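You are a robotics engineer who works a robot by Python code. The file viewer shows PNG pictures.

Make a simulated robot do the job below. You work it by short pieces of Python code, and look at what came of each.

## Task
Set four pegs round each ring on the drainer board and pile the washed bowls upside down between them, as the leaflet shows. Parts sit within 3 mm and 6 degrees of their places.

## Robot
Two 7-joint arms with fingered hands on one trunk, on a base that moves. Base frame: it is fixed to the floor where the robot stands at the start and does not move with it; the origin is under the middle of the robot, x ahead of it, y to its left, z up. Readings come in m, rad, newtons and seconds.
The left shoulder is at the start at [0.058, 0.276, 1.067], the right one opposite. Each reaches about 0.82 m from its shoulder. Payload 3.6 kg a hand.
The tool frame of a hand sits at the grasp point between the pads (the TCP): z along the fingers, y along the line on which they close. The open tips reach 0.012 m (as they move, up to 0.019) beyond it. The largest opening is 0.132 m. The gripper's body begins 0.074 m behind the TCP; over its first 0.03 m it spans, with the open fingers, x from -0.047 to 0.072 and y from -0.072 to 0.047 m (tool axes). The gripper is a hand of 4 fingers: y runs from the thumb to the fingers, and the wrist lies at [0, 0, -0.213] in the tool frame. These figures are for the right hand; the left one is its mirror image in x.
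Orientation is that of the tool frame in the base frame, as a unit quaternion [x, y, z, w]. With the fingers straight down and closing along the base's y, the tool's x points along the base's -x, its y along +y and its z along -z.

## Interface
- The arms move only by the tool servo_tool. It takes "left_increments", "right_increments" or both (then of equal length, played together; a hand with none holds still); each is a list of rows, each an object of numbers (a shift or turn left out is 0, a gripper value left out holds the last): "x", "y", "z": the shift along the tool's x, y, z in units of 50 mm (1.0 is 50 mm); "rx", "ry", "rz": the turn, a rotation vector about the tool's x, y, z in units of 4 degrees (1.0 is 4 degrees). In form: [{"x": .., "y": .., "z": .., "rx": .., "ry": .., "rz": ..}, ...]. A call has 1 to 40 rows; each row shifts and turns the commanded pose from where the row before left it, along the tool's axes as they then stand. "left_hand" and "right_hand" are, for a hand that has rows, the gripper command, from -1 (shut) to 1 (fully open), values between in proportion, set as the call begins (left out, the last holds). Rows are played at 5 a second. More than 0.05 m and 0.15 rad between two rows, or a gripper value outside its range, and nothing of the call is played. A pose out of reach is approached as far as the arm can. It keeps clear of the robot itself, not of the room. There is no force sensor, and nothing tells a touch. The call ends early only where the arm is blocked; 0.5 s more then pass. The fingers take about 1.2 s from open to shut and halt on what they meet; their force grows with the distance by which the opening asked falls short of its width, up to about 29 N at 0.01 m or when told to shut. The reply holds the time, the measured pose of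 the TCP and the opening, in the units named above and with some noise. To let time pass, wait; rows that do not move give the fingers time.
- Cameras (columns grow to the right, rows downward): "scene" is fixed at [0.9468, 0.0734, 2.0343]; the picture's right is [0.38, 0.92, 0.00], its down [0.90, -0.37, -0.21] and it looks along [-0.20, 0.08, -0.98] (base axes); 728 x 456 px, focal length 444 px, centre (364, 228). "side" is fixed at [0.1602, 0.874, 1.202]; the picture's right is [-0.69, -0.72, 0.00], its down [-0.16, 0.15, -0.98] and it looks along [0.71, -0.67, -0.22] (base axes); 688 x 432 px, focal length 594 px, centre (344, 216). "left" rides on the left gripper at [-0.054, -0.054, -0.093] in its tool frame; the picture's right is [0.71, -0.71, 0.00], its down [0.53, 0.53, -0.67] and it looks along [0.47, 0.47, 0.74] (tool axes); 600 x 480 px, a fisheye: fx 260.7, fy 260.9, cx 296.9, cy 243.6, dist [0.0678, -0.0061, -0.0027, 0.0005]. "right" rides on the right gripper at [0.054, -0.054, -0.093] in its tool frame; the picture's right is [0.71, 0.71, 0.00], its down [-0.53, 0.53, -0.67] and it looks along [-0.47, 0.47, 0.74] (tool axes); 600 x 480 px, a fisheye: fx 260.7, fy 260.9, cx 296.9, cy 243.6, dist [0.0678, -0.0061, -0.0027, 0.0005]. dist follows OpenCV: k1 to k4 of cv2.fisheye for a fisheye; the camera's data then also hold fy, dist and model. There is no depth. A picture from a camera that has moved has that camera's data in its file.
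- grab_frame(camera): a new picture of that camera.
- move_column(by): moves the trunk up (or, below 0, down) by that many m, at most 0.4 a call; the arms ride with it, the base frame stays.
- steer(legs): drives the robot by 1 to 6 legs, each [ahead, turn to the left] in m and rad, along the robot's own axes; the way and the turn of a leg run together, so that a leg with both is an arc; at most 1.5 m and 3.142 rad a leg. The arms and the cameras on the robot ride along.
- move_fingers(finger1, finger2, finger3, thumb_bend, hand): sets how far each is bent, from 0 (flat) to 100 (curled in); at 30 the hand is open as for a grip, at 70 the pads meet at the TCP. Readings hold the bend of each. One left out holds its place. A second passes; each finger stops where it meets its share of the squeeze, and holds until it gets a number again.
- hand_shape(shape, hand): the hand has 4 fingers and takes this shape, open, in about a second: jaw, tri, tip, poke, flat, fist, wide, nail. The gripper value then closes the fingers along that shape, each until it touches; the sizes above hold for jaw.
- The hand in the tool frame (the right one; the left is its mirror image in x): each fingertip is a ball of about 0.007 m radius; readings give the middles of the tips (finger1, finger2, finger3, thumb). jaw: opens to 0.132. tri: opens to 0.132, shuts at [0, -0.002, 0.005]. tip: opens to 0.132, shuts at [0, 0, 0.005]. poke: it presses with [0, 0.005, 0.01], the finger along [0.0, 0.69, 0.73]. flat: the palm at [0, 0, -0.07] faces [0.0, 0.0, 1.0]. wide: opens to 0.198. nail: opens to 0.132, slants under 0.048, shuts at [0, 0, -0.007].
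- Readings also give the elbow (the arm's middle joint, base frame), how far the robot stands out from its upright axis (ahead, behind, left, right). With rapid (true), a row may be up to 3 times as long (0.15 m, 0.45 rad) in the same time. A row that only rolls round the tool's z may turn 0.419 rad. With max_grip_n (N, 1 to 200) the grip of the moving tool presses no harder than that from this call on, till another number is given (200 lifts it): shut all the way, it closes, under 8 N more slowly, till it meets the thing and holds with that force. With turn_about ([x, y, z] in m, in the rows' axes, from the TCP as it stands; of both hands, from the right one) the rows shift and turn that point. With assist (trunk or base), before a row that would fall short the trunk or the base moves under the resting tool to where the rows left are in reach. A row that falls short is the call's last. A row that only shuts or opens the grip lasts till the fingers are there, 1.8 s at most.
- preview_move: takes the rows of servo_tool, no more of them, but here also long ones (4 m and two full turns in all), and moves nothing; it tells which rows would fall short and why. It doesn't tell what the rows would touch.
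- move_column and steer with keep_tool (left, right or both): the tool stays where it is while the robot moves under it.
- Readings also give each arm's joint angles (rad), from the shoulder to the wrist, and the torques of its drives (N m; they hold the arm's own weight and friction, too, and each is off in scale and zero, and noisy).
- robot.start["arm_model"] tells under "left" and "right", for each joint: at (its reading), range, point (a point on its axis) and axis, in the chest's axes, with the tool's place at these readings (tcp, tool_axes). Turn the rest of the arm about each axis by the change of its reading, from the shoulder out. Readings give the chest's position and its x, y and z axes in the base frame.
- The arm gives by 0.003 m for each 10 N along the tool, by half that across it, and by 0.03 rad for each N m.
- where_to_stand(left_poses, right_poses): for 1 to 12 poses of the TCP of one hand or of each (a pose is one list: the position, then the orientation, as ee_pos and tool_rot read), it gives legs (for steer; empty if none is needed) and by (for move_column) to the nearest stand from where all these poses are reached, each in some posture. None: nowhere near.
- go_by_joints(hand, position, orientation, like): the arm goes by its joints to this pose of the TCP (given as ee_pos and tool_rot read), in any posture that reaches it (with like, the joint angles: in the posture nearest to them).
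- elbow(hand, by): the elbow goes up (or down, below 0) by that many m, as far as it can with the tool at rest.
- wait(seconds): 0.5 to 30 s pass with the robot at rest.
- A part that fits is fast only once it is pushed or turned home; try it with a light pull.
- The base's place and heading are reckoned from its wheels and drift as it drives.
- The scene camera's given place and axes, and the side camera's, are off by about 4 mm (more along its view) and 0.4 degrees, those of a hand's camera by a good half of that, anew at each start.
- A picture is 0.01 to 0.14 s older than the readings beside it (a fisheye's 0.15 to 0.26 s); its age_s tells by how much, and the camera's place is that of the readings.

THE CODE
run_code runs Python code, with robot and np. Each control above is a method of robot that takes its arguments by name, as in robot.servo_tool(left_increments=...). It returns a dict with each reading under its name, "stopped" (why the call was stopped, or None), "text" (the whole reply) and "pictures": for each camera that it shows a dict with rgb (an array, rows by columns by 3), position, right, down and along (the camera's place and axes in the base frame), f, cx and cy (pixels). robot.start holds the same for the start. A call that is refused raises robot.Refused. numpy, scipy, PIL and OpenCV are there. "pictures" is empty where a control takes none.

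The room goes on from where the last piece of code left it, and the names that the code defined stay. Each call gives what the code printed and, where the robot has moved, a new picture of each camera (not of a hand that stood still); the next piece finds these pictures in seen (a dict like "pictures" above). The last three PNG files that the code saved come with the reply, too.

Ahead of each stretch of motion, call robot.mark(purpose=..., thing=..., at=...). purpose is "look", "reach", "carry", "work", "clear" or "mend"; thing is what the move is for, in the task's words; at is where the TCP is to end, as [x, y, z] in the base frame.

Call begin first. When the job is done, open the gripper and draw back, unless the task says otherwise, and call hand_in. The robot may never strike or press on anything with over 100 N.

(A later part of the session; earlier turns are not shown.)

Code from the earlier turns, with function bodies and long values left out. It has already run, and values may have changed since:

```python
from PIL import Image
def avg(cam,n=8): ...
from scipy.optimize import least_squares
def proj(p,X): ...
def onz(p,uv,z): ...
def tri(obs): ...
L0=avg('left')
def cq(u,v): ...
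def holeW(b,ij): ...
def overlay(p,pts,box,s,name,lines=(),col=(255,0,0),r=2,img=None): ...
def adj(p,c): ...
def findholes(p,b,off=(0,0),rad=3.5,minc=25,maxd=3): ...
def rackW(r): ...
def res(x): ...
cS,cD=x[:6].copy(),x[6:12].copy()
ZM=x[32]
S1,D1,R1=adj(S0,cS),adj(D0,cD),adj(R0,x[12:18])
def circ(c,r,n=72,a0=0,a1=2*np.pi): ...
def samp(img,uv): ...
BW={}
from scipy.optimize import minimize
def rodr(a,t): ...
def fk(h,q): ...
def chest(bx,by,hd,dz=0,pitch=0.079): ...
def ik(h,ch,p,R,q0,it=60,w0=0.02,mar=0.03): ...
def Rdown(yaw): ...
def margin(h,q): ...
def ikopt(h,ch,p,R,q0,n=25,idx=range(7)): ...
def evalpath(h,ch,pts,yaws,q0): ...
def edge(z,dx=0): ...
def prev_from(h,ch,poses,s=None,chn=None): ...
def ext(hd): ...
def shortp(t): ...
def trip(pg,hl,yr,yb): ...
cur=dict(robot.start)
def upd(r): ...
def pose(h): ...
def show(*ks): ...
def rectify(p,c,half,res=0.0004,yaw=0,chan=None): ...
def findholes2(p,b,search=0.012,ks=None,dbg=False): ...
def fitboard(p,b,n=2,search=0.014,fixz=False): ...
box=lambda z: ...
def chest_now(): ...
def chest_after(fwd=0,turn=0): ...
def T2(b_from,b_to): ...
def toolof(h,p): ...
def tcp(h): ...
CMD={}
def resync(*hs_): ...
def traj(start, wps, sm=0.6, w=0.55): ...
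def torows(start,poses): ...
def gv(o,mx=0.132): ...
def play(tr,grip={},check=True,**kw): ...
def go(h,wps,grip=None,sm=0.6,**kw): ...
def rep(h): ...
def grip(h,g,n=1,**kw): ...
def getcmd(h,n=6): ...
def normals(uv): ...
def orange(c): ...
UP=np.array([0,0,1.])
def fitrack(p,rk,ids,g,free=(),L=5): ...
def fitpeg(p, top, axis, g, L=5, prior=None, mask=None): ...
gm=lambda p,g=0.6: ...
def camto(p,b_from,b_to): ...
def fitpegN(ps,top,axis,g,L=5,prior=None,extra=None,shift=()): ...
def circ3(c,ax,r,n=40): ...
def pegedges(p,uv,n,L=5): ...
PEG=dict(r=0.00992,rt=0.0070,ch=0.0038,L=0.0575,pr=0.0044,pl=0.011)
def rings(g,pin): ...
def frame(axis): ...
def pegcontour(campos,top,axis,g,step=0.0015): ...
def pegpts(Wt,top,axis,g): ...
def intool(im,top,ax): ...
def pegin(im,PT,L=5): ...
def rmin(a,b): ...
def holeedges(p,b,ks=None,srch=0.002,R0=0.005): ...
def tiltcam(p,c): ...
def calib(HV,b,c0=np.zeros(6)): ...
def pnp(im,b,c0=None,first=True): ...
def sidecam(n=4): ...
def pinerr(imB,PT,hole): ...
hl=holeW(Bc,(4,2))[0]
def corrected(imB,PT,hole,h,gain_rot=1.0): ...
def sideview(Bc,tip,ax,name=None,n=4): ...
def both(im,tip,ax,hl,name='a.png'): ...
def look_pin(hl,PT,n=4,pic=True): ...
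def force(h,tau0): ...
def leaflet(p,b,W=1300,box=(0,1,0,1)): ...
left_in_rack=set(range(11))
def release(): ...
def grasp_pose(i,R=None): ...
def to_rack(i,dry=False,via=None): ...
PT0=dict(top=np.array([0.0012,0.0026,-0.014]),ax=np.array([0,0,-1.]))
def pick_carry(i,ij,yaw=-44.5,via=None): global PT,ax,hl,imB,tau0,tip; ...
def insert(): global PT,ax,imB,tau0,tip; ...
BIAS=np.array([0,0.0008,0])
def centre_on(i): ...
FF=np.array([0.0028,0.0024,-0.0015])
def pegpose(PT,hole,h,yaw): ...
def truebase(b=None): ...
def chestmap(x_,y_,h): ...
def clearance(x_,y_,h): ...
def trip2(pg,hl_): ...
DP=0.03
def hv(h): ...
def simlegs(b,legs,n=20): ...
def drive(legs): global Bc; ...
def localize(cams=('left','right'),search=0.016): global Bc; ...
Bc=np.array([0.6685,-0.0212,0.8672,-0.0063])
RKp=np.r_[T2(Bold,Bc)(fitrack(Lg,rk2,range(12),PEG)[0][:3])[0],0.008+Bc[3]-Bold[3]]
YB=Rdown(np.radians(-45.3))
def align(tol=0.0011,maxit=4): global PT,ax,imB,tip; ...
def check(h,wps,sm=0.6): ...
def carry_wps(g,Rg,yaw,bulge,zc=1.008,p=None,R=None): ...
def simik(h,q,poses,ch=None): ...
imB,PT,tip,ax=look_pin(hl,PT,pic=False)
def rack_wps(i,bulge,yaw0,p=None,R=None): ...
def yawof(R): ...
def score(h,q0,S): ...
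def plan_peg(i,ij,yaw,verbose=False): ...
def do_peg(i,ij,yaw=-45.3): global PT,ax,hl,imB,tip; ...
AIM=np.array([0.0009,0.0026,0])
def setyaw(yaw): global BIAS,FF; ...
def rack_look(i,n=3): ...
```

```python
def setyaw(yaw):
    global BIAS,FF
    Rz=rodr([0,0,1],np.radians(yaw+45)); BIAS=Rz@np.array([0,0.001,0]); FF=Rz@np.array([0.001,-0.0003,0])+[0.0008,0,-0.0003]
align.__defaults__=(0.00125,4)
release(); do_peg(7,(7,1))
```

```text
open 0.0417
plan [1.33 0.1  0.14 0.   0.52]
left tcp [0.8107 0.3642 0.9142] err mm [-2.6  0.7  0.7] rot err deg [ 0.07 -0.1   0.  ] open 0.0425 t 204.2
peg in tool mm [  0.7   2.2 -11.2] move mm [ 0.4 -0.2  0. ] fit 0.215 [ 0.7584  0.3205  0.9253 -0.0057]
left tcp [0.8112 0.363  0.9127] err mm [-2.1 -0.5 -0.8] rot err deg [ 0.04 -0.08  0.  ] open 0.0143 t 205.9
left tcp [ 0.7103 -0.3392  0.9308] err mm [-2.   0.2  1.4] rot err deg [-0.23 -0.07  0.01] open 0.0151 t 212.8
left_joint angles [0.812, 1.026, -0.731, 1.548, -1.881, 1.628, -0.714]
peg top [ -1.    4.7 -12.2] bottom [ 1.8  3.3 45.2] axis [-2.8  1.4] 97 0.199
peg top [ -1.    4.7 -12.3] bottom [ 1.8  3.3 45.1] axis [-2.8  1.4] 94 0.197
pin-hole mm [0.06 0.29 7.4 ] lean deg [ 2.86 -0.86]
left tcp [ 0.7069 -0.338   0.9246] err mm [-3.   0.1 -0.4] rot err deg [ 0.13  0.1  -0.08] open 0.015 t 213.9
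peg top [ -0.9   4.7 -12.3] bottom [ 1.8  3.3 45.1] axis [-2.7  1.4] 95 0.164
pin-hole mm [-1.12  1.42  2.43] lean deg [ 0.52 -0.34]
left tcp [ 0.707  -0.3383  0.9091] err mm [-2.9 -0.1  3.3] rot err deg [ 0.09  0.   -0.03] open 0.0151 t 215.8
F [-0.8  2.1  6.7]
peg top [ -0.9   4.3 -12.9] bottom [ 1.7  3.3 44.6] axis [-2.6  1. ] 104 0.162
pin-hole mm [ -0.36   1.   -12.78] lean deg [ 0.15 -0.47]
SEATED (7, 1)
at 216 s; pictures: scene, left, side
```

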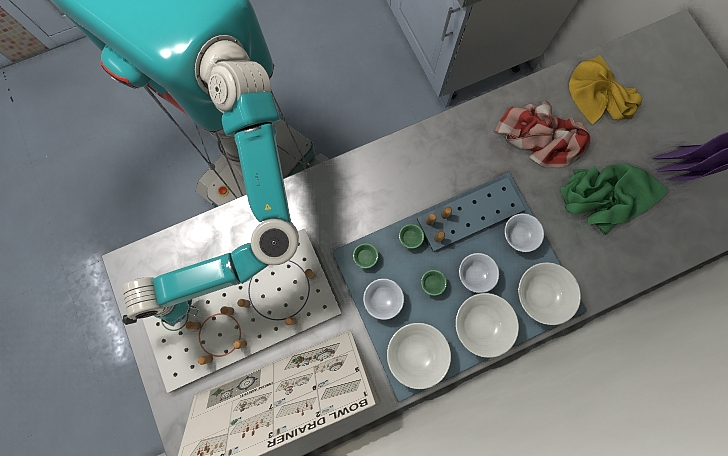

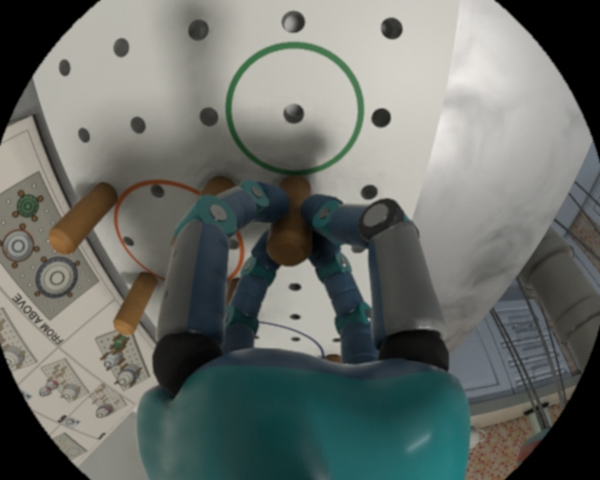

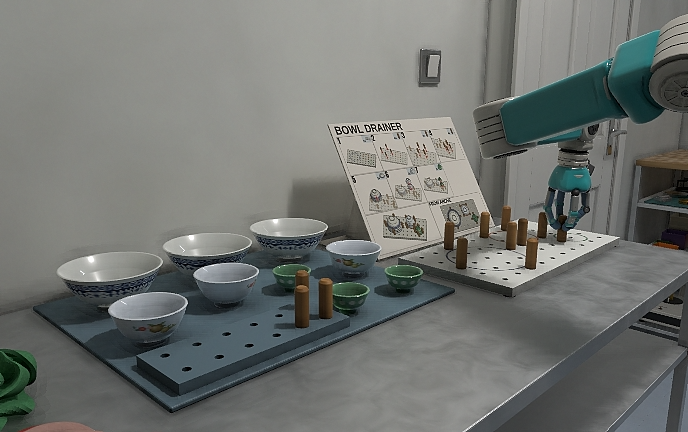

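```python
def fitrim(S,c,r,z):
    def f(v):
        a=samp(S['rgb'],proj(S,circ([v[0],v[1],z],r-0.0015))); b=samp(S['rgb'],proj(S,circ([v[0],v[1],z],r+0.0015)))
        return -np.linalg.norm(a-b,axis=1).mean()
    gs=[(f([c[0]+dx,c[1]+dy]),dx,dy) for dx in np.arange(-.04,.041,.002) for dy in np.arange(-.04,.041,.002)]; _,dx,dy=min(gs); v0=np.array([c[0]+dx,c[1]+dy])
    return minimize(f,v0,method='Nelder-Mead',options=dict(initial_simplex=v0+np.r_[np.zeros((1,2)),np.eye(2)*0.001],xatol=1e-5)).x
BD={'G':dict(R=0.0327,H=0.0365),'M':dict(R=0.0507,H=0.053),'L':dict(R=0.0767,H=0.0655)}
Sn=adj(avg('scene',4),cS)
for k in BW:
    d=BD[k[0]]; a=fitrim(S1,BW[k],d['R'],ZM+d['H']); b=fitrim(Sn,BW[k],d['R'],ZM+d['H']); print(k,a,b,((b-a)*1e3).round(1)); BW[k]=np.r_[b,ZM+d['H'],d['R']]
Dn=adj(avg('side',3),cD); overlay(Dn,[],(130,210,350,340),5,'a.png',img=gm(Dn,0.7))
q0=np.array([0.808,0.984,-0.646,1.37,-1.936,1.655,-0.888]); p0=np.array([0.7576,-0.342,0.906])
w1=rack_wps(7,0.10,-45.3,p=p0,R=YB); t1=traj((p0,YB),w1); S_=simik('left',q0,t1); print(np.c_[[t[0] for t in t1],S_[:,:8]][12:].round(2))
g,Rg=pegpose(PT0,holeW(Bc,(7,1))[0],0.008,-45.3); w2=carry_wps(g,Rg,-45.3,0.14,p=w1[-1][0],R=w1[-1][1]); t2=traj(w1[-1][:2],w2); S2_=simik('left',S_[-1,:7],t2); print(np.c_[[t[0] for t in t2],S2_[:,:8]][:16].round(2))
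```

```text
G1 [0.7773 0.1457] [0.7773 0.1457] [-0.  0.]
G2 [0.7755 0.2764] [0.7755 0.2764] [0. 0.]
G3 [0.9081 0.2799] [0.9081 0.2799] [0. 0.]
M1 [0.8976 0.1445] [0.8976 0.1445] [0. 0.]
M2 [0.9025 0.4048] [0.9303 0.3926] [ 27.9 -12.2]
M3 [0.8813 0.5456] [0.8813 0.5456] [0. 0.]
L1 [1.0542 0.1691] [1.0542 0.1691] [0. 0.]
L2 [1.0523 0.3519] [1.0523 0.3519] [0. 0.]
L3 [1.0428 0.5277] [1.0428 0.5277] [0. 0.]
[[ 0.88 -0.02  0.99 -0.61  1.79  0.24  1.48 -1.29  1.23 -0.78  0.  ]
 [ 0.88  0.02  0.99 -0.78  1.65  0.49  1.47 -1.4   1.32 -0.76  0.  ]
 [ 0.88  0.07  0.99 -0.88  1.54  0.64  1.47 -1.46  1.38 -0.74  0.  ]
 [ 0.88  0.11  0.99 -0.96  1.45  0.74  1.45 -1.5   1.42 -0.73  0.  ]
 [ 0.88  0.15  0.98 -1.02  1.37  0.82  1.42 -1.53  1.44 -0.74  0.  ]
 [ 0.87  0.2   0.98 -1.07  1.3   0.87  1.39 -1.54  1.45 -0.74  0.  ]
 [ 0.86  0.24  0.98 -1.12  1.23  0.92  1.37 -1.55  1.45 -0.75  0.  ]
 [ 0.84  0.28  0.98 -1.15  1.16  0.97  1.34 -1.57  1.46 -0.76  0.  ]
 [ 0.83  0.32  0.98 -1.15  1.09  1.01  1.29 -1.61  1.5  -0.78  0.  ]
 [ 0.82  0.35  0.97 -1.15  1.05  1.02  1.23 -1.62  1.49 -0.8   0.  ]
 [ 0.81  0.36  0.96 -1.13  1.03  0.99  1.2  -1.64  1.47 -0.81  0.  ]
 [ 0.81  0.36  0.94 -1.1   1.02  0.95  1.18 -1.65  1.44 -0.82  0.  ]
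 [ 0.81  0.36  0.92 -1.07  1.02  0.91  1.16 -1.67  1.42 -0.83  0.  ]
 [ 0.81  0.36  0.91 -1.05  1.01  0.89  1.15 -1.68  1.41 -0.83  0.  ]
 [ 0.81  0.36  0.91 -1.05  1.01  0.89  1.15 -1.68  1.4  -0.83  0.  ]]
[[ 0.81  0.36  0.91 -1.05  1.01  0.89  1.15 -1.68  1.4  -0.83  0.  ]
 [ 0.81  0.36  0.92 -1.06  1.01  0.9   1.16 -1.67  1.41 -0.83  0.  ]
 [ 0.81  0.36  0.93 -1.08  1.02  0.93  1.17 -1.66  1.43 -0.82  0.  ]
 [ 0.81  0.36  0.95 -1.12  1.03  0.98  1.19 -1.64  1.46 -0.82  0.  ]
 [ 0.81  0.36  0.98 -1.15  1.04  1.05  1.21 -1.64  1.52 -0.81  0.  ]
 [ 0.82  0.36  1.   -1.15  1.04  1.12  1.23 -1.66  1.58 -0.81  0.  ]
 [ 0.83  0.34  1.01 -1.15  1.07  1.12  1.26 -1.65  1.6  -0.79  0.  ]
 [ 0.84  0.3   1.01 -1.1   1.13  1.09  1.3  -1.65  1.6  -0.78  0.  ]
 [ 0.86  0.26  1.01 -1.05  1.2   1.04  1.31 -1.64  1.6  -0.77  0.  ]
 [ 0.88  0.22  1.01 -0.98  1.27  0.97  1.31 -1.63  1.59 -0.78  0.  ]
 [ 0.89  0.18  1.01 -0.91  1.34  0.89  1.31 -1.61  1.58 -0.79  0.  ]
 [ 0.9   0.14  1.01 -0.84  1.4   0.8   1.34 -1.59  1.57 -0.78  0.  ]
 [ 0.9   0.09  1.01 -0.76  1.47  0.7   1.37 -1.56  1.55 -0.78  0.  ]
 [ 0.9   0.05  1.01 -0.65  1.55  0.55  1.38 -1.51  1.51 -0.79  0.  ]
 [ 0.9   0.01  1.01 -0.51  1.64  0.36  1.4  -1.45  1.46 -0.8   0.  ]
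 [ 0.89 -0.04  1.01 -0.31  1.7   0.13  1.45 -1.41  1.41 -0.79  0.  ]]
at 216 s; pictures: a.png
```

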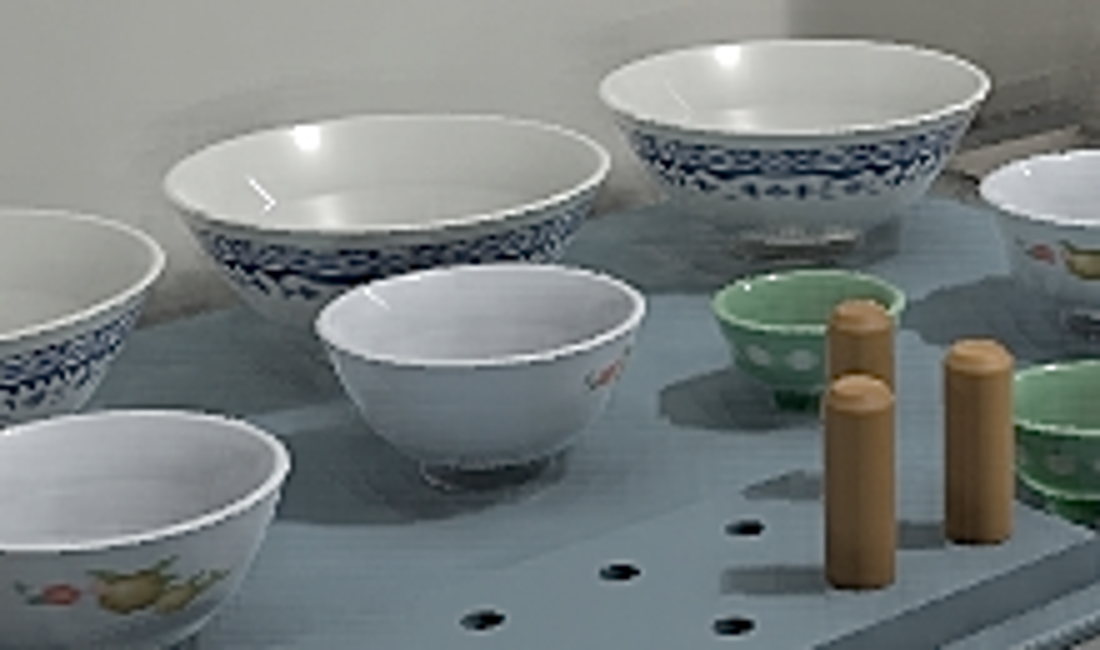

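```python
show('chest position','left_joint angles','left_elbow')
def swivel(h,q,p,R,dzel,ch=None):
    ch=ch or chest_now(); q=np.array(q); z0=ik(h,ch,p,R,q)[2][3][2]
    for _ in range(200):
        t,Rt,Pp,A=fk(h,q); N=np.linalg.svd(np.r_[np.cross(A,t-Pp).T,0.2*A.T])[2][-1]
        c=[ik(h,ch,p,R,q+s*0.03*N) for s in(1,-1)]; b=max(c,key=lambda o:o[2][3][2]*np.sign(dzel)); q=b[0]
        if (b[2][3][2]-z0)*np.sign(dzel)>=abs(dzel): break
    return q
for dzel in (0,0.08,0.14):
    q0=np.array(cur['left_joint angles']); p0,R0_=CMD['left']
    if dzel: q0=swivel('left',q0,p0,R0_,dzel)
    for i,ij in ((1,(9,1)),):
      g,Rg=pegpose(PT0,holeW(Bc,ij)[0],0.008,44.7)
      for b1 in (-0.03,0.02,0.06):
        w1=rack_wps(i,b1,-45); S_=simik('left',q0,traj(CMD['left'],w1)); m1,s1,e1=score('left',q0,S_)
        for b2 in (0.02,0.08):
            w2=carry_wps(g,Rg,44.7,b2,p=w1[-1][0],R=w1[-1][1]); S2_=simik('left',S_[-1,:7],traj(w1[-1][:2],w2)); m2,s2,e2=score('left',S_[-1,:7],S2_)
            print(dzel,b1,b2,np.round([m1,m2,s1,s2,e1,e2],2),S_[-1,:7].round(2),S2_[-1,:7].round(2))
```

```text
chest position [0.1481, -0.0836, 1.2206]
left_joint angles [0.784, 1.012, -0.761, 1.569, -1.944, 1.583, -0.688]
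left_elbow [0.6995, -0.0466, 1.1287]
0 -0.03 0.02 [0.   0.   0.38 0.27 0.   0.12] [ 0.66  2.03 -2.57  1.37  0.44  0.7  -1.85] [-1.15  2.57  0.73  1.69 -1.09  0.57  0.81]
0 -0.03 0.08 [0.   0.   0.38 0.27 0.   0.12] [ 0.66  2.03 -2.57  1.37  0.44  0.7  -1.85] [-1.15  2.57  0.73  1.69 -1.09  0.57  0.81]
0 0.02 0.02 [0.   0.   0.38 0.27 0.   0.12] [ 0.66  2.03 -2.57  1.37  0.44  0.7  -1.85] [-1.15  2.57  0.73  1.69 -1.09  0.57  0.81]
0 0.02 0.08 [0.   0.   0.38 0.27 0.   0.12] [ 0.66  2.03 -2.57  1.37  0.44  0.7  -1.85] [-1.15  2.57  0.73  1.69 -1.09  0.57  0.81]
0 0.06 0.02 [0.   0.   0.28 0.27 0.   0.12] [ 0.66  2.03 -2.57  1.37  0.44  0.7  -1.85] [-1.15  2.57  0.73  1.69 -1.09  0.57  0.81]
0 0.06 0.08 [0.   0.   0.28 0.27 0.   0.12] [ 0.66  2.03 -2.57  1.37  0.44  0.7  -1.85] [-1.15  2.57  0.73  1.69 -1.09  0.57  0.81]
0.08 -0.03 0.02 [0.   0.   0.21 0.17 0.   0.  ] [ 1.53  2.57 -2.57  1.33 -1.01  0.88 -0.99] [ 1.11  0.82 -1.    1.1  -1.8   1.52  0.74]
0.08 -0.03 0.08 [0.   0.   0.21 0.15 0.   0.  ] [ 1.53  2.57 -2.57  1.33 -1.01  0.88 -0.99] [ 1.2   0.86 -1.2   1.1  -1.66  1.43  0.76]
0.08 0.02 0.02 [0.   0.   0.26 0.17 0.   0.  ] [ 1.53  2.57 -2.57  1.33 -1.01  0.88 -0.99] [ 1.11  0.82 -1.    1.1  -1.8   1.52  0.74]
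0.08 0.02 0.08 [0.   0.   0.26 0.15 0.   0.  ] [ 1.53  2.57 -2.57  1.33 -1.01  0.88 -0.99] [ 1.2   0.86 -1.2   1.1  -1.66  1.43  0.76]
0.08 0.06 0.02 [0.   0.   0.29 0.17 0.   0.  ] [ 1.53  2.57 -2.57  1.33 -1.01  0.88 -0.99] [ 1.11  0.82 -1.    1.1  -1.8   1.52  0.74]
0.08 0.06 0.08 [0.   0.   0.29 0.15 0.   0.  ] [ 1.53  2.57 -2.57  1.33 -1.01  0.88 -0.99] [ 1.2   0.86 -1.2   1.1  -1.66  1.43  0.76]
0.14 -0.03 0.02 [0.   0.   0.3  0.17 0.   0.  ] [ 1.53  2.57 -2.57  1.33 -1.01  0.88 -0.99] [ 1.11  0.82 -1.    1.1  -1.8   1.52  0.74]
0.14 -0.03 0.08 [0.   0.   0.3  0.15 0.   0.  ] [ 1.53  2.57 -2.57  1.33 -1.01  0.88 -0.99] [ 1.2   0.86 -1.2   1.1  -1.66  1.43  0.76]
0.14 0.02 0.02 [0.   0.   0.17 0.17 0.   0.  ] [ 1.53  2.57 -2.57  1.33 -1.01  0.88 -0.99] [ 1.11  0.82 -1.    1.1  -1.8   1.52  0.74]
0.14 0.02 0.08 [0.   0.   0.17 0.15 0.   0.  ] [ 1.53  2.57 -2.57  1.33 -1.01  0.88 -0.99] [ 1.2   0.86 -1.2   1.1  -1.66  1.43  0.76]
0.14 0.06 0.02 [0.   0.   0.15 0.17 0.   0.  ] [ 1.53  2.57 -2.57  1.33 -1.01  0.88 -0.99] [ 1.11  0.82 -1.    1.1  -1.8   1.52  0.74]
0.14 0.06 0.08 [0.   0.   0.15 0.15 0.   0.  ] [ 1.53  2.57 -2.57  1.33 -1.01  0.88 -0.99] [ 1.2   0.86 -1.2   1.1  -1.66  1.43  0.76]
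at 216 s; pictures: none, as the robot has not moved
```

```python
def manifold(h,ch,p,R,q,n=70,st=0.06):
    out=[]; q,e,P=ik(h,ch,p,R,q,mar=-1.0); N0=None
    for sg in (1,-1):
        qq=q.copy(); N0=None; br=[]
        for _ in range(n):
            t,Rt,Pp,A=fk(h,qq); N=np.linalg.svd(np.r_[np.cross(A,t-Pp).T,0.2*A.T])[2][-1]
            N=N*sg*np.sign(N[0]) if N0 is None else N*np.sign(N@N0); N0=N
            qq,e,P=ik(h,ch,p,R,qq+st*N,mar=-1.0); br.append(np.r_[qq,margin(h,qq)[:6].min(),P[3]])
        out=out+br if sg==-1 else br[::-1]
    return np.array(out)
for i in (1,0,6):
    g,Rg=grasp_pose(i); M=manifold('left',chest_now(),g,Rg,[0.8,2.2,-2.2,1.4,-0.3,0.6,-1.2]); print(i); print(M[::10].round(2))
```

```text
1
[[ 2.78  3.1  -1.46  1.27 -2.84  1.95 -1.36 -0.53  0.53  0.21  1.05]
 [ 2.53  3.09 -1.71  1.27 -2.43  1.83 -1.13 -0.53  0.5   0.25  1.07]
 [ 2.26  3.03 -1.96  1.28 -2.05  1.62 -0.97 -0.46  0.48  0.29  1.12]
 [ 1.99  2.9  -2.21  1.29 -1.69  1.36 -0.89 -0.34  0.49  0.31  1.19]
 [ 1.73  2.73 -2.44  1.3  -1.32  1.08 -0.9  -0.16  0.51  0.31  1.26]
 [ 1.51  2.53 -2.61  1.31 -0.91  0.85 -1.04 -0.05  0.55  0.29  1.3 ]
 [ 1.32  2.35 -2.73  1.32 -0.47  0.71 -1.28 -0.16  0.59  0.25  1.33]
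 [ 1.09  2.17 -2.77  1.34  0.03  0.66 -1.59 -0.21  0.62  0.22  1.34]
 [ 0.75  2.05 -2.63  1.36  0.39  0.69 -1.83 -0.06  0.65  0.19  1.33]
 [ 0.31  2.   -2.27  1.39  0.56  0.72 -1.92  0.29  0.66  0.18  1.33]
 [-0.13  1.99 -1.88  1.4   0.65  0.74 -1.96  0.58  0.67  0.18  1.32]
 [-0.57  1.98 -1.48  1.41  0.73  0.75 -1.99  0.58  0.67  0.17  1.32]
 [-1.01  1.99 -1.08  1.4   0.8   0.77 -2.02  0.14  0.67  0.17  1.32]
 [-1.46  2.02 -0.69  1.38  0.9   0.81 -2.06 -0.3   0.68  0.16  1.31]]
0
[[ 2.83  3.17 -1.54  1.44 -2.82  2.02 -1.25 -0.61  0.52  0.19  1.03]
 [ 2.56  3.15 -1.77  1.45 -2.43  1.89 -1.01 -0.59  0.49  0.24  1.06]
 [ 2.27  3.07 -2.    1.45 -2.07  1.66 -0.82 -0.5   0.48  0.28  1.11]
 [ 1.98  2.92 -2.22  1.46 -1.73  1.37 -0.72 -0.36  0.48  0.31  1.19]
 [ 1.7   2.73 -2.4   1.48 -1.4   1.06 -0.72 -0.16  0.51  0.31  1.26]
 [ 1.43  2.52 -2.52  1.49 -1.02  0.8  -0.85  0.04  0.55  0.28  1.32]
 [ 1.18  2.35 -2.54  1.51 -0.6   0.63 -1.09  0.02  0.59  0.25  1.34]
 [ 0.87  2.21 -2.46  1.53 -0.14  0.56 -1.4   0.11  0.62  0.21  1.36]
 [ 0.5   2.13 -2.24  1.54  0.19  0.56 -1.63  0.33  0.64  0.19  1.36]
 [ 0.09  2.09 -1.92  1.56  0.43  0.59 -1.79  0.48  0.65  0.17  1.35]
 [-0.35  2.08 -1.57  1.56  0.61  0.62 -1.9   0.49  0.66  0.16  1.35]
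 [-0.79  2.09 -1.21  1.56  0.78  0.67 -1.99  0.36  0.67  0.14  1.34]
 [-1.23  2.13 -0.88  1.54  0.96  0.74 -2.08 -0.08  0.68  0.13  1.33]
 [-1.67  2.25 -0.64  1.52  1.22  0.89 -2.19 -0.51  0.7   0.1   1.3 ]]
6
[[ 2.87  3.02 -1.59  1.21 -2.84  1.92 -1.23 -0.46  0.56  0.19  1.05]
 [ 2.61  2.99 -1.83  1.21 -2.42  1.8  -1.01 -0.43  0.54  0.24  1.08]
 [ 2.34  2.9  -2.08  1.22 -2.03  1.6  -0.85 -0.34  0.53  0.27  1.13]
 [ 2.07  2.76 -2.31  1.23 -1.66  1.34 -0.78 -0.19  0.53  0.29  1.2 ]
 [ 1.81  2.57 -2.5   1.25 -1.28  1.07 -0.81 -0.01  0.56  0.29  1.26]
 [ 1.56  2.38 -2.64  1.26 -0.86  0.85 -0.95 -0.07  0.59  0.26  1.3 ]
 [ 1.31  2.21 -2.68  1.28 -0.43  0.73 -1.18 -0.12  0.62  0.23  1.32]
 [ 0.92  2.07 -2.53  1.3  -0.02  0.69 -1.43  0.04  0.65  0.2   1.33]
 [ 0.48  2.02 -2.2   1.33  0.19  0.69 -1.55  0.37  0.66  0.18  1.33]
 [ 0.04  2.01 -1.82  1.34  0.31  0.7  -1.61  0.56  0.67  0.17  1.33]
 [-0.4   2.01 -1.43  1.34  0.42  0.71 -1.66  0.56  0.67  0.17  1.33]
 [-0.85  2.02 -1.05  1.33  0.53  0.73 -1.72  0.31  0.67  0.16  1.32]
 [-1.29  2.05 -0.69  1.31  0.69  0.77 -1.79 -0.14  0.68  0.15  1.32]
 [-1.72  2.16 -0.47  1.28  0.96  0.88 -1.92 -0.57  0.69  0.12  1.3 ]]
at 216 s; pictures: none, as the robot has not moved
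```

```python
def chest_turn(t):
    c,R=chest_now(); h=np.arctan2(R[1,0],R[0,0]); return c+np.r_[DP*(hv(h)-hv(h+t)),0],rodr([0,0,1],t)@R
def plan2(i,ij,yaw,q0,start,ch,top=3):
    g,Rg=pegpose(PT0,holeW(Bc,ij)[0],0.008,yaw); res_=[]
    for b1 in (-0.02,0.03,0.08,0.13):
        w1=rack_wps(i,b1,yawof(start[1]),*start); S_=simik('left',q0,traj(start,w1),ch); m1,s1,e1=score('left',q0,S_)
        if e1>1e-3: continue
        for b2 in (0.02,0.08,0.14):
            w2=carry_wps(g,Rg,yaw,b2,p=w1[-1][0],R=w1[-1][1]); S2_=simik('left',S_[-1,:7],traj(w1[-1][:2],w2),ch); m2,s2,e2=score('left',S_[-1,:7],S2_)
            if e2>1e-3: continue
            res_.append((-min(m1,m2,0.3)*5+max(s1,s2,0.2)*2+b1+b2,b1,b2,m1,m2,s1,s2,*S_[-1,:3],*S2_[-1,:7]))
    res_=np.array(sorted(res_)); 
    if len(res_): print(res_[:top].round(2))
    return res_
q0=np.array(cur['left_joint angles'])
for t in (0,8):
    ch=chest_turn(np.radians(t)); q=ik('left',ch,*CMD['left'],q0)[0]
    for dzel in (0,0.05):
        qq=swivel('left',q,*CMD['left'],dzel,ch) if dzel else q
        for i,ij in (((6,(9,1)),(0,(9,1))) if t==0 else ((1,(8,0)),(0,(8,2)))):
            print('turn',t,'elbow',dzel,i,ij); plan2(i,ij,44.7,qq,CMD['left'],ch,1)
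```

```text
turn 0 elbow 0 6 (9, 1)
[[-0.39  0.03  0.14  0.23  0.26  0.28  0.21  0.48  2.02 -2.2   1.04  0.77 -0.82  1.09 -1.94  1.61  0.71]]
turn 0 elbow 0 0 (9, 1)
[[ 0.14  0.03  0.14  0.16  0.16  0.38  0.28  0.77  2.18 -2.41  1.02  0.75 -0.76  1.09 -2.    1.64  0.7 ]]
turn 0 elbow 0.05 6 (9, 1)
[[-0.75  0.13  0.14  0.3   0.28  0.15  0.18  0.57  2.03 -2.27  1.06  0.78 -0.87  1.1  -1.91  1.59  0.72]]
turn 0 elbow 0.05 0 (9, 1)
[[ 0.08  0.13  0.14  0.13  0.13  0.15  0.22  0.83  2.2  -2.44  1.03  0.76 -0.79  1.09 -1.97  1.62  0.71]]
turn 8 elbow 0 1 (8, 0)
[[ 0.02  0.03  0.14  0.24  0.18  0.37  0.3   0.4   2.07 -1.97  1.02  0.65 -0.8   1.26 -2.02  1.68  0.8 ]]
turn 8 elbow 0 0 (8, 2)
[[-0.26  0.03  0.14  0.24  0.24  0.38  0.27  0.31  2.12 -1.77  1.13  0.63 -0.78  0.83 -2.02  1.6   0.46]]
turn 8 elbow 0.05 1 (8, 0)
[[-0.62  0.13  0.14  0.33  0.26  0.14  0.17  0.63  2.08 -2.14  1.08  0.7  -0.93  1.26 -1.91  1.61  0.83]]
turn 8 elbow 0.05 0 (8, 2)
[[-0.54 -0.02  0.08  0.21  0.2   0.15  0.15  0.84  2.16 -2.15  1.22  0.7  -1.09  0.83 -1.76  1.48  0.5 ]]
at 216 s; pictures: none, as the robot has not moved
```

```python
def slow(w,f=0.85): return [(p,R,v*f if v>0.15 else v) for p,R,v in w]
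def do_peg(i,ij,yaw,b1,b2):
    global hl,PT,imB,tip,ax
    setyaw(yaw); w=slow(rack_wps(i,b1,yawof(CMD['left'][1])))
    robot.mark(purpose='reach',thing='peg',at=[float(v) for v in w[-1][0]]); go('left',w); show('left_joint angles')
    err,d,r_=rack_look(i)
    if np.linalg.norm(err)>0.009: raise RuntimeError('rack far off')
    if np.linalg.norm(err)>0.0025: p,R=CMD['left']; go('left',[(p+err*0.8,R,0.02)],sm=0.3)
    hl=holeW(Bc,ij)[0]; g,Rg=pegpose(PT0,hl,0.008,yaw); w=slow(carry_wps(g,Rg,yaw,b2)); q0=np.array(cur['left_joint angles'])
    sc=score('left',q0,simik('left',q0,traj(CMD['left'],w))); print('carry margin, step, err',np.round(sc,2))
    if sc[0]<0.05 or sc[2]>1e-3: raise RuntimeError('poor carry')
    grip('left',-1.0); left_in_rack.discard(i)
    if not 0.009<cur['left_opening']<0.024: raise RuntimeError('bad grip')
    robot.mark(purpose='carry',thing='peg',at=[float(g[0]),float(g[1]),0.909])
    go('left',w); show('left_joint angles')
    im=avg('left',3); PT,_=pegin(im,PT0,L=9)
    imB,PT,tip,ax=look_pin(hl,PT,pic=False)
    if not align(): raise RuntimeError('not aligned')
    if not insert(): raise RuntimeError('not seated')
    print('SEATED',ij)
def bowlcheck(keys=None):
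    Sn=adj(avg('scene',2),cS); out={}
    for k in (keys or BW):
        d=BD[k[0]]; b=fitrim(Sn,BW[k],d['R'],ZM+d['H']); out[k]=((b-BW[k][:2])*1e3).round(1).tolist()
    print('bowl shifts mm',out)
release(); do_peg(6,(9,1),44.7,0.03,0.14); bowlcheck()
```

```text
open 0.0421
left tcp [0.8099 0.3195 0.9149] err mm [-3.2  1.1  1.4] rot err deg [ 0.13 -0.08 -0.03] open 0.0426 t 223.8
left_joint angles [0.567, 2.042, -2.271, 1.332, 0.152, 0.689, -1.534]
peg in tool mm [  1.7   0.5 -11.3] move mm [ 0.8 -2.1  0. ] fit 0.197 [ 0.7583  0.3189  0.9262 -0.0053]
carry margin, step, err [0.29 0.16 0.  ]
left tcp [0.8099 0.3195 0.9148] err mm [-3.2  1.   1.3] rot err deg [ 0.13 -0.1  -0.04] open 0.018 t 225.7
left tcp [ 0.7113 -0.4264  0.9303] err mm [-3.5  0.   0.9] rot err deg [ 0.09 -0.07 -0.09] open 0.0185 t 232.9
left_joint angles [1.045, 0.791, -0.846, 1.124, -1.918, 1.604, 0.733]
peg top [  0.4   0.1 -12.7] bottom [ 2.9  1.1 44.7] axis [-2.5 -1.1] 84 0.116
peg top [  0.4   0.  -12.7] bottom [ 2.9  1.1 44.7] axis [-2.5 -1.1] 84 0.12
pin-hole mm [1.24 1.49 9.2 ] lean deg [2.48 0.96]
left tcp [ 0.7074 -0.4288  0.9242] err mm [-3.3 -0.2  0.9] rot err deg [-0.17  0.1   0.01] open 0.0185 t 234.2
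peg top [  0.4  -0.  -12.8] bottom [ 2.8  1.  44.6] axis [-2.4 -1. ] 93 0.162
pin-hole mm [-0.22  0.73  1.96] lean deg [0.36 0.33]
left tcp [ 0.7085 -0.4288  0.9096] err mm [-2.3 -0.3  5.1] rot err deg [-0.35 -0.06 -0.02] open 0.0188 t 235.9
F [0.9 0.9 7.1]
peg top [  0.4  -0.2 -13.3] bottom [ 2.4  1.4 44.1] axis [-2.  -1.6] 89 0.138
pin-hole mm [ -0.89   0.64 -12.34] lean deg [ 0.35 -0.17]
SEATED (9, 1)
bowl shifts mm {'G1': [0.0, 0.0], 'G2': [0.0, 0.0], 'G3': [-0.0, -0.0], 'M1': [0.0, 0.0], 'M2': [0.0, -0.0], 'M3': [0.0, 0.0], 'L1': [0.0, 0.0], 'L2': [0.0, -0.0], 'L3': [-0.0, 0.0]}
at 236 s; pictures: scene, left, side
```

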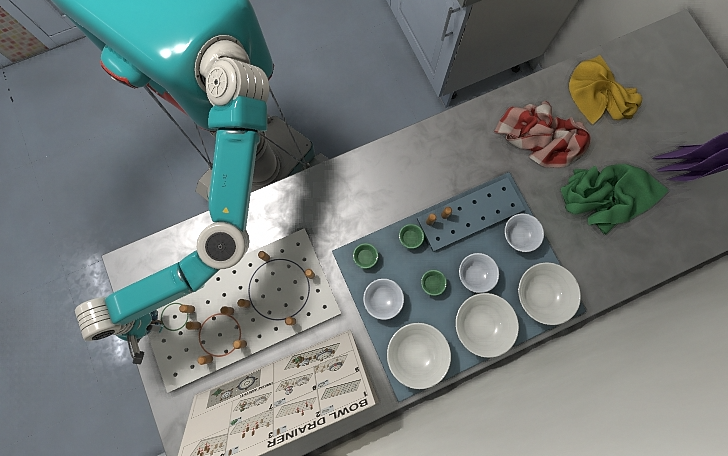

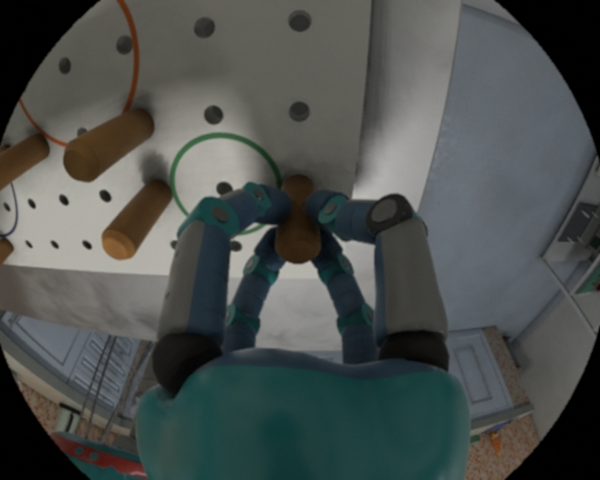

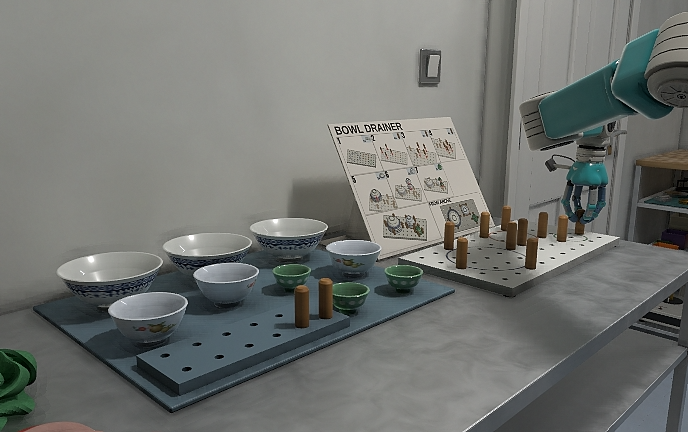

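```python
release(); q0=np.array(cur['left_joint angles'])
r0=plan2(0,(8,2),44.7,q0,CMD['left'],chest_now(),3)
r1=plan2(1,(8,2),44.7,q0,CMD['left'],chest_now(),2)
if len(r0) and min(r0[0][3:5])>0.1:
    do_peg(0,(8,2),44.7,r0[0][1],r0[0][2]); bowlcheck(['G1','G2','G3','M1','M2'])
```

```text
open 0.0414
[[-0.03  0.13  0.14  0.25  0.19  0.23  0.33  0.62  2.15 -2.32  0.92  0.87 -0.69  1.16 -1.98  1.65  0.62]
 [ 0.04  0.08  0.14  0.12  0.13  0.22  0.18  0.83  2.2  -2.44  0.97  0.91 -0.81  1.16 -1.89  1.58  0.64]
 [ 0.37  0.03  0.08  0.06  0.06  0.28  0.21  0.99  2.25 -2.51  0.95  0.89 -0.76  1.16 -1.92  1.61  0.63]]
[[ 0.84  0.03  0.14  0.    0.    0.32  0.34  0.66  2.03 -2.57  0.92  0.87 -0.69  1.16 -1.98  1.65  0.62]
 [ 0.89  0.08  0.14  0.    0.    0.3   0.34  0.66  2.03 -2.57  0.92  0.87 -0.69  1.16 -1.98  1.65  0.62]]
left tcp [0.7591 0.3177 0.9146] err mm [-4.  -1.   1.1] rot err deg [-0.1   0.05  0.03] open 0.0409 t 243.8
left_joint angles [0.691, 2.173, -2.358, 1.541, 0.035, 0.56, -1.529]
peg in tool mm [  0.9   2.8 -11.9] move mm [-0.1  0.2  0. ] fit 0.158 [ 0.7565  0.3191  0.9265 -0.0061]
carry margin, step, err [0.18 0.24 0.  ]
left tcp [0.7592 0.3174 0.9144] err mm [-3.9 -1.3  0.9] rot err deg [-0.1   0.07  0.03] open 0.0118 t 245.3
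left tcp [ 0.7561 -0.3819  0.9302] err mm [-3.9 -0.1  0.8] rot err deg [-0.14  0.04 -0.11] open 0.0117 t 253.2
left_joint angles [0.949, 0.901, -0.747, 1.18, -1.923, 1.623, 0.641]
peg top [ -1.3   6.4 -13.1] bottom [ 0.9  4.7 44.3] axis [-2.2  1.7] 93 0.2
peg top [ -1.1   6.7 -12.9] bottom [ 1.   4.8 44.6] axis [-2.1  1.8] 92 0.163
pin-hole mm [-0.33  4.69  8.57] lean deg [0.32 2.91]
left tcp [ 0.7562 -0.388   0.9255] err mm [-2.9  0.1  1.8] rot err deg [ 0.07 -0.03 -0.04] open 0.0118 t 254.4
peg top [ -1.5   6.2 -13.3] bottom [ 1.   4.7 44.2] axis [-2.5  1.5] 91 0.213
pin-hole mm [-1.36  0.69  4.01] lean deg [0.36 0.23]
left tcp [ 0.7558 -0.3886  0.9087] err mm [-3.4 -0.4  5.8] rot err deg [-0.1  -0.12 -0.14] open 0.0117 t 256.4
F [ 1.4 -2.9  6.6]
peg top [ -1.4   6.1 -13.5] bottom [ 0.9  4.5 43.9] axis [-2.2  1.5] 90 0.162
pin-hole mm [ -0.48   0.53 -12.64] lean deg [0.15 0.38]
SEATED (8, 2)
bowl shifts mm {'G1': [0.0, 0.0], 'G2': [0.0, 0.0], 'G3': [-0.0, -0.0], 'M1': [0.0, 0.0], 'M2': [0.0, -0.0]}
at 256 s; pictures: scene, left, side
```

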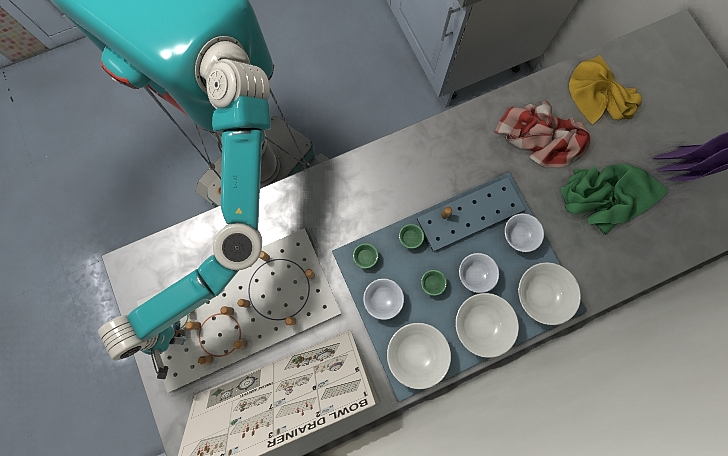

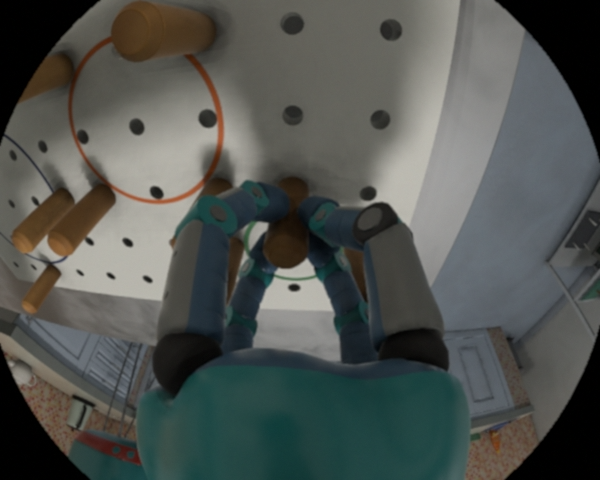

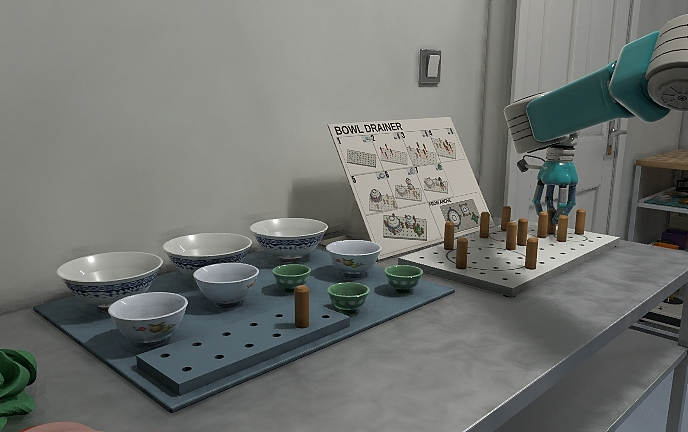

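```python
release(); p,R=CMD['left']; go('left',[(np.r_[p[:2],0.99],R,0.1)])
Bold=Bc.copy(); robot.mark(purpose='reach',thing='peg',at=[0.763,0.364,0.913])
drive([[-0.025,np.radians(8)]]); tb=localize()
im=avg('left',3); b,n,e=fitboard(im,Bc); print('raw left',b,n,e)
CMD['left']=getcmd('left')
```

```text
open 0.0429
left tcp [ 0.7551 -0.3893  0.9919] err mm [-4.1 -1.2  1.9] rot err deg [ 0.15 -0.17  0.05] open 0.0431 t 259.4
expected [ 0.1407 -0.0705 -0.911 ] min clearance 0.024 odometry [ 0.1398 -0.0729 -0.9073]
left [ 0.6687 -0.025   0.8665 -0.0052] 26 0.15
right [ 0.6716 -0.0243  0.8713 -0.0067] 20 0.19
base [ 0.1394 -0.0685 -0.9085] -52.1 clearance 0.029
raw left [ 0.6662 -0.0253  0.8661 -0.0057] 26 0.1051736564927644
at 261 s; pictures: scene, right, left, side
```

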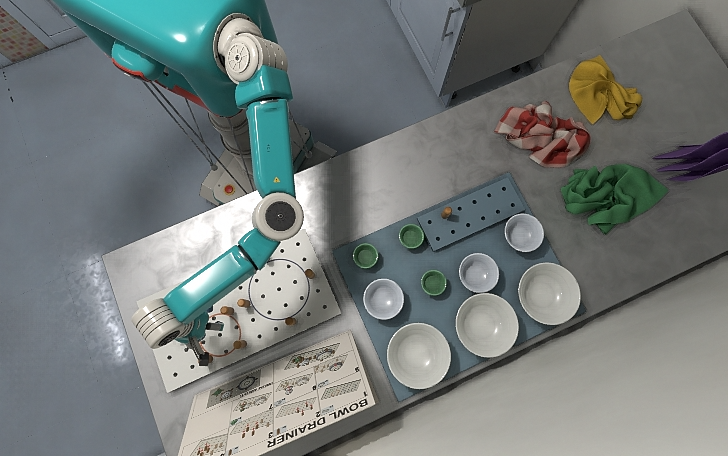

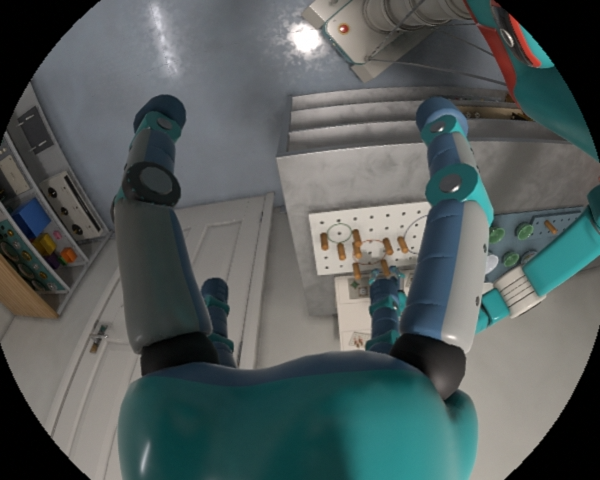

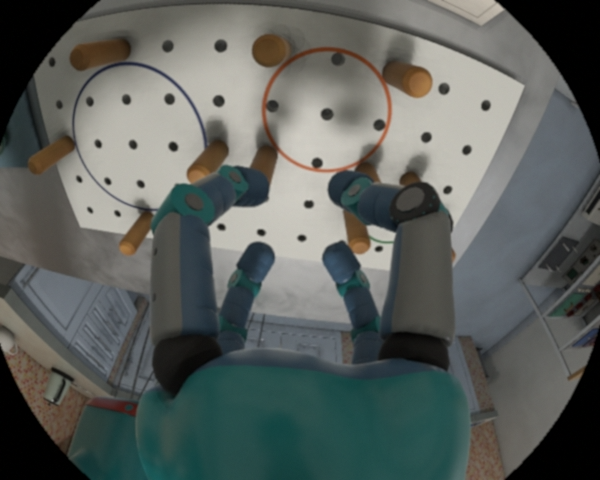

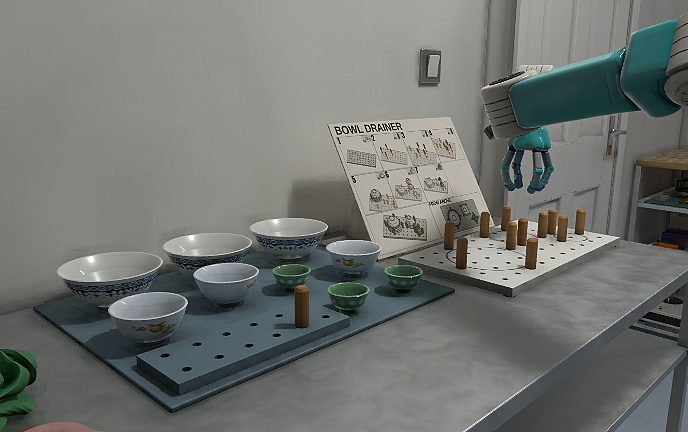

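```python
Bc=np.array([0.6686,-0.025,0.8672,-0.0057]); RKp=np.r_[T2(Bold,Bc)(RKp[:3])[0],RKp[3]+Bc[3]-Bold[3]]
_rw=rack_wps
def rack_wps(i,bulge,yaw0,p=None,R=None):
    w=_rw(i,bulge,yaw0,p,R); pp=CMD['left'][0] if p is None else p
    return w[1:] if pp[2]>0.97 else w
q0=np.array(cur['left_joint angles']); r0=plan2(1,(8,0),44.7,q0,CMD['left'],chest_now(),3)
if len(r0) and min(r0[0][3:5])>0.1:
    do_peg(1,(8,0),44.7,r0[0][1],r0[0][2]); bowlcheck(['G1','G2','G3','M1','M2'])
```

```text
[[-0.26 -0.02  0.14  0.23  0.28  0.38  0.16  0.52  2.08 -1.96  1.14  0.63 -0.94  1.08 -1.91  1.59  0.74]
 [-0.18 -0.02  0.08  0.23  0.2   0.38  0.25  0.52  2.08 -1.96  1.1   0.6  -0.84  1.08 -2.    1.64  0.72]
 [-0.12  0.03  0.14  0.23  0.2   0.36  0.28  0.31  2.07 -1.8   1.09  0.59 -0.81  1.08 -2.02  1.65  0.71]]
left tcp [0.7607 0.3593 0.9147] err mm [-2.5 -0.7  1.2] rot err deg [-0.1   0.23  0.19] open 0.0431 t 266.7
left_joint angles [0.524, 2.075, -1.965, 1.431, -0.241, 0.639, -1.255]
peg in tool mm [ -0.5   5.8 -12.1] move mm [-1.2  3.3  0. ] fit 0.166 [ 0.7569  0.3188  0.9268 -0.0037]
left tcp [0.7617 0.3625 0.9144] err mm [-0.5 -0.1  0.9] rot err deg [-0.12  0.07  0.1 ] open 0.0431 t 267.5
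carry margin, step, err [0.28 0.14 0.  ]
left tcp [0.7618 0.3626 0.9144] err mm [-0.4  0.   0.9] rot err deg [-0.1   0.07  0.1 ] open 0.0158 t 269.2
left tcp [ 0.6694 -0.3843  0.9305] err mm [-0.9  0.7  1.1] rot err deg [-0.05  0.15  0.17] open 0.0158 t 277.2
left_joint angles [1.157, 0.646, -0.981, 1.082, -1.88, 1.567, 0.749]
peg top [  3.6  -0.9 -13.2] bottom [ 2.7  2.4 44.2] axis [ 0.9 -3.2] 88 0.132
peg top [  3.6  -0.9 -13.2] bottom [ 2.7  2.4 44.3] axis [ 0.9 -3.2] 91 0.119
pin-hole mm [ 0.83 -0.25  8.55] lean deg [ 1.8  -2.86]
left tcp [ 0.6662 -0.3829  0.9242] err mm [-1.1 -0.5  0.3] rot err deg [0.33 0.11 0.24] open 0.0161 t 278.3
peg top [  3.5  -0.4 -13.2] bottom [ 2.9  2.4 44.2] axis [ 0.6 -2.8] 85 0.148
pin-hole mm [-0.03  0.5   2.56] lean deg [ 0.2  -0.34]
left tcp [ 0.6643 -0.3829  0.9081] err mm [-3.  -0.5  3.5] rot err deg [0.21 0.09 0.15] open 0.0161 t 280.2
F [0.7 1.5 7.6]
peg top [  3.6  -0.3 -13.5] bottom [ 2.6  2.7 43.9] axis [ 0.9 -3. ] 87 0.203
pin-hole mm [ -1.34  -0.22 -12.86] lean deg [ 0.13 -0.55]
SEATED (8, 0)
bowl shifts mm {'G1': [0.1, -0.0], 'G2': [-0.0, 0.0], 'G3': [-0.0, -0.0], 'M1': [-0.0, -0.0], 'M2': [0.0, -0.0]}
at 280 s; pictures: scene, left, side
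```

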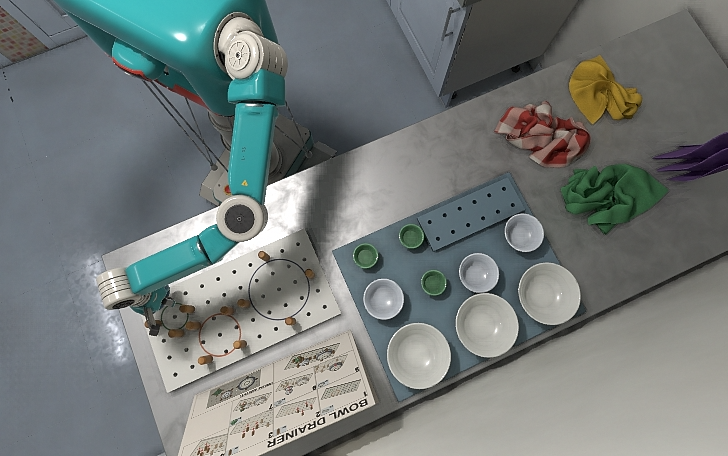

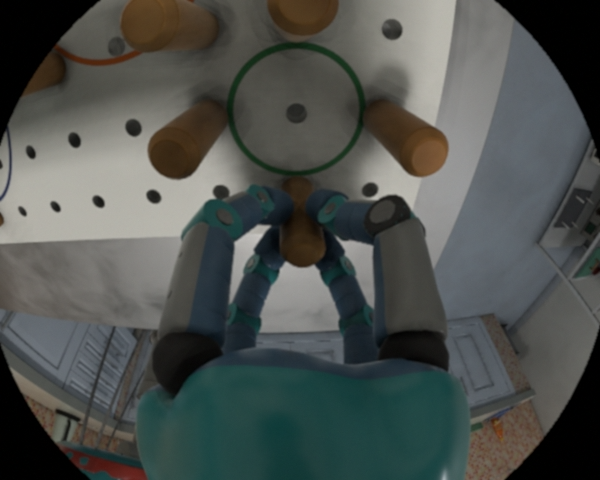

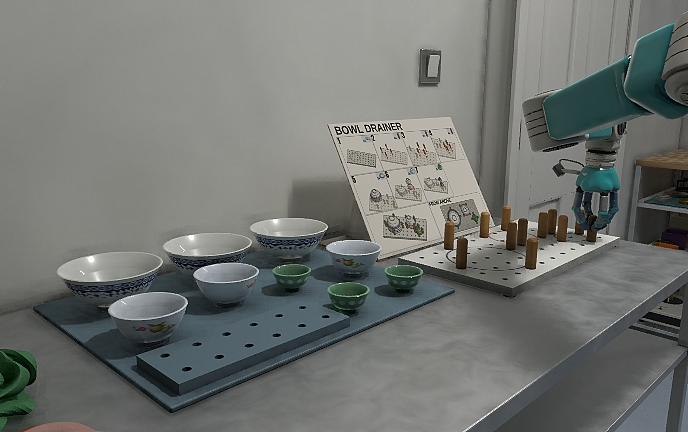

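```python
release(); p,R=CMD['left']; go('left',[(np.r_[p[:2],0.98],R,0.1),([0.66,-0.2,1.08],Rdown(np.radians(44.7)),0.18)])
for z in (0.0,0.1): print('cab bottom',z,onz(S1,[(445,108),(530,72),(412,52)],z)[:,:2].round(2).tolist())
print('cab top corner',tri([(S1,(463,6)),(L0,(253,292))]),tri([(S1,(445,106)),(L0,(266,179))]))
print('wall',tri([(S1,(600,340)),(D1,(0,316))]))
Dn=adj(avg('side',6),cD)
a=overlay(D1,[],(515,100,688,250),4,None,img=gm(D1,0.7))
def bowl_lines(p,c,prof): return [proj(p,circ([c[0],c[1],ZM+z],r,48)) for r,z in prof]
prL=[(0.0275,0),(0.0275,0.009),(0.0767,0.0645)]; prM=[(0.02,0),(0.02,0.007),(0.0507,0.052)]; prG=[(0.012,0),(0.012,0.006),(0.0327,0.0355)]
b=overlay(Dn,[],(245,210,335,275),9.23,None,lines=bowl_lines(Dn,BW['L1'],prL),img=gm(Dn,0.55))
Image.fromarray(np.hstack([a[:598],b[:598]])).save('a.png')
a=overlay(Dn,[],(100,285,195,352),8,None,lines=bowl_lines(Dn,BW['M3'],prM),img=gm(Dn,0.55))
b=overlay(Dn,[],(322,276,378,321),12,None,lines=bowl_lines(Dn,BW['G2'],prG),img=gm(Dn,0.55))
Image.fromarray(np.hstack([a[:535],b[:535]])).save('b.png')
```

```text
open 0.042
left tcp [ 0.6584 -0.1976  1.0808] err mm [-1.6  2.4  0.8] rot err deg [-0.02 -0.01 -0.19] open 0.0429 t 284.4
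cab bottom 0.0 [[0.11, 0.86], [0.09, 1.34], [-0.24, 0.83]]
cab bottom 0.1 [[0.15, 0.82], [0.14, 1.28], [-0.18, 0.79]]
cab top corner (array([0.1244, 0.761 , 0.7791]), [array([-0. , -0.1]), array([-0. , -0.1])]) (array([ 0.0746,  0.8844, -0.0614]), [array([ 0.1, -0.1]), array([ 0.1, -0.1])])
wall (array([1.2149, 0.6427, 0.8184]), [array([2.6, 0. ]), array([4. , 1.1])])
at 284 s; pictures: scene, left, side, a.png, b.png
```

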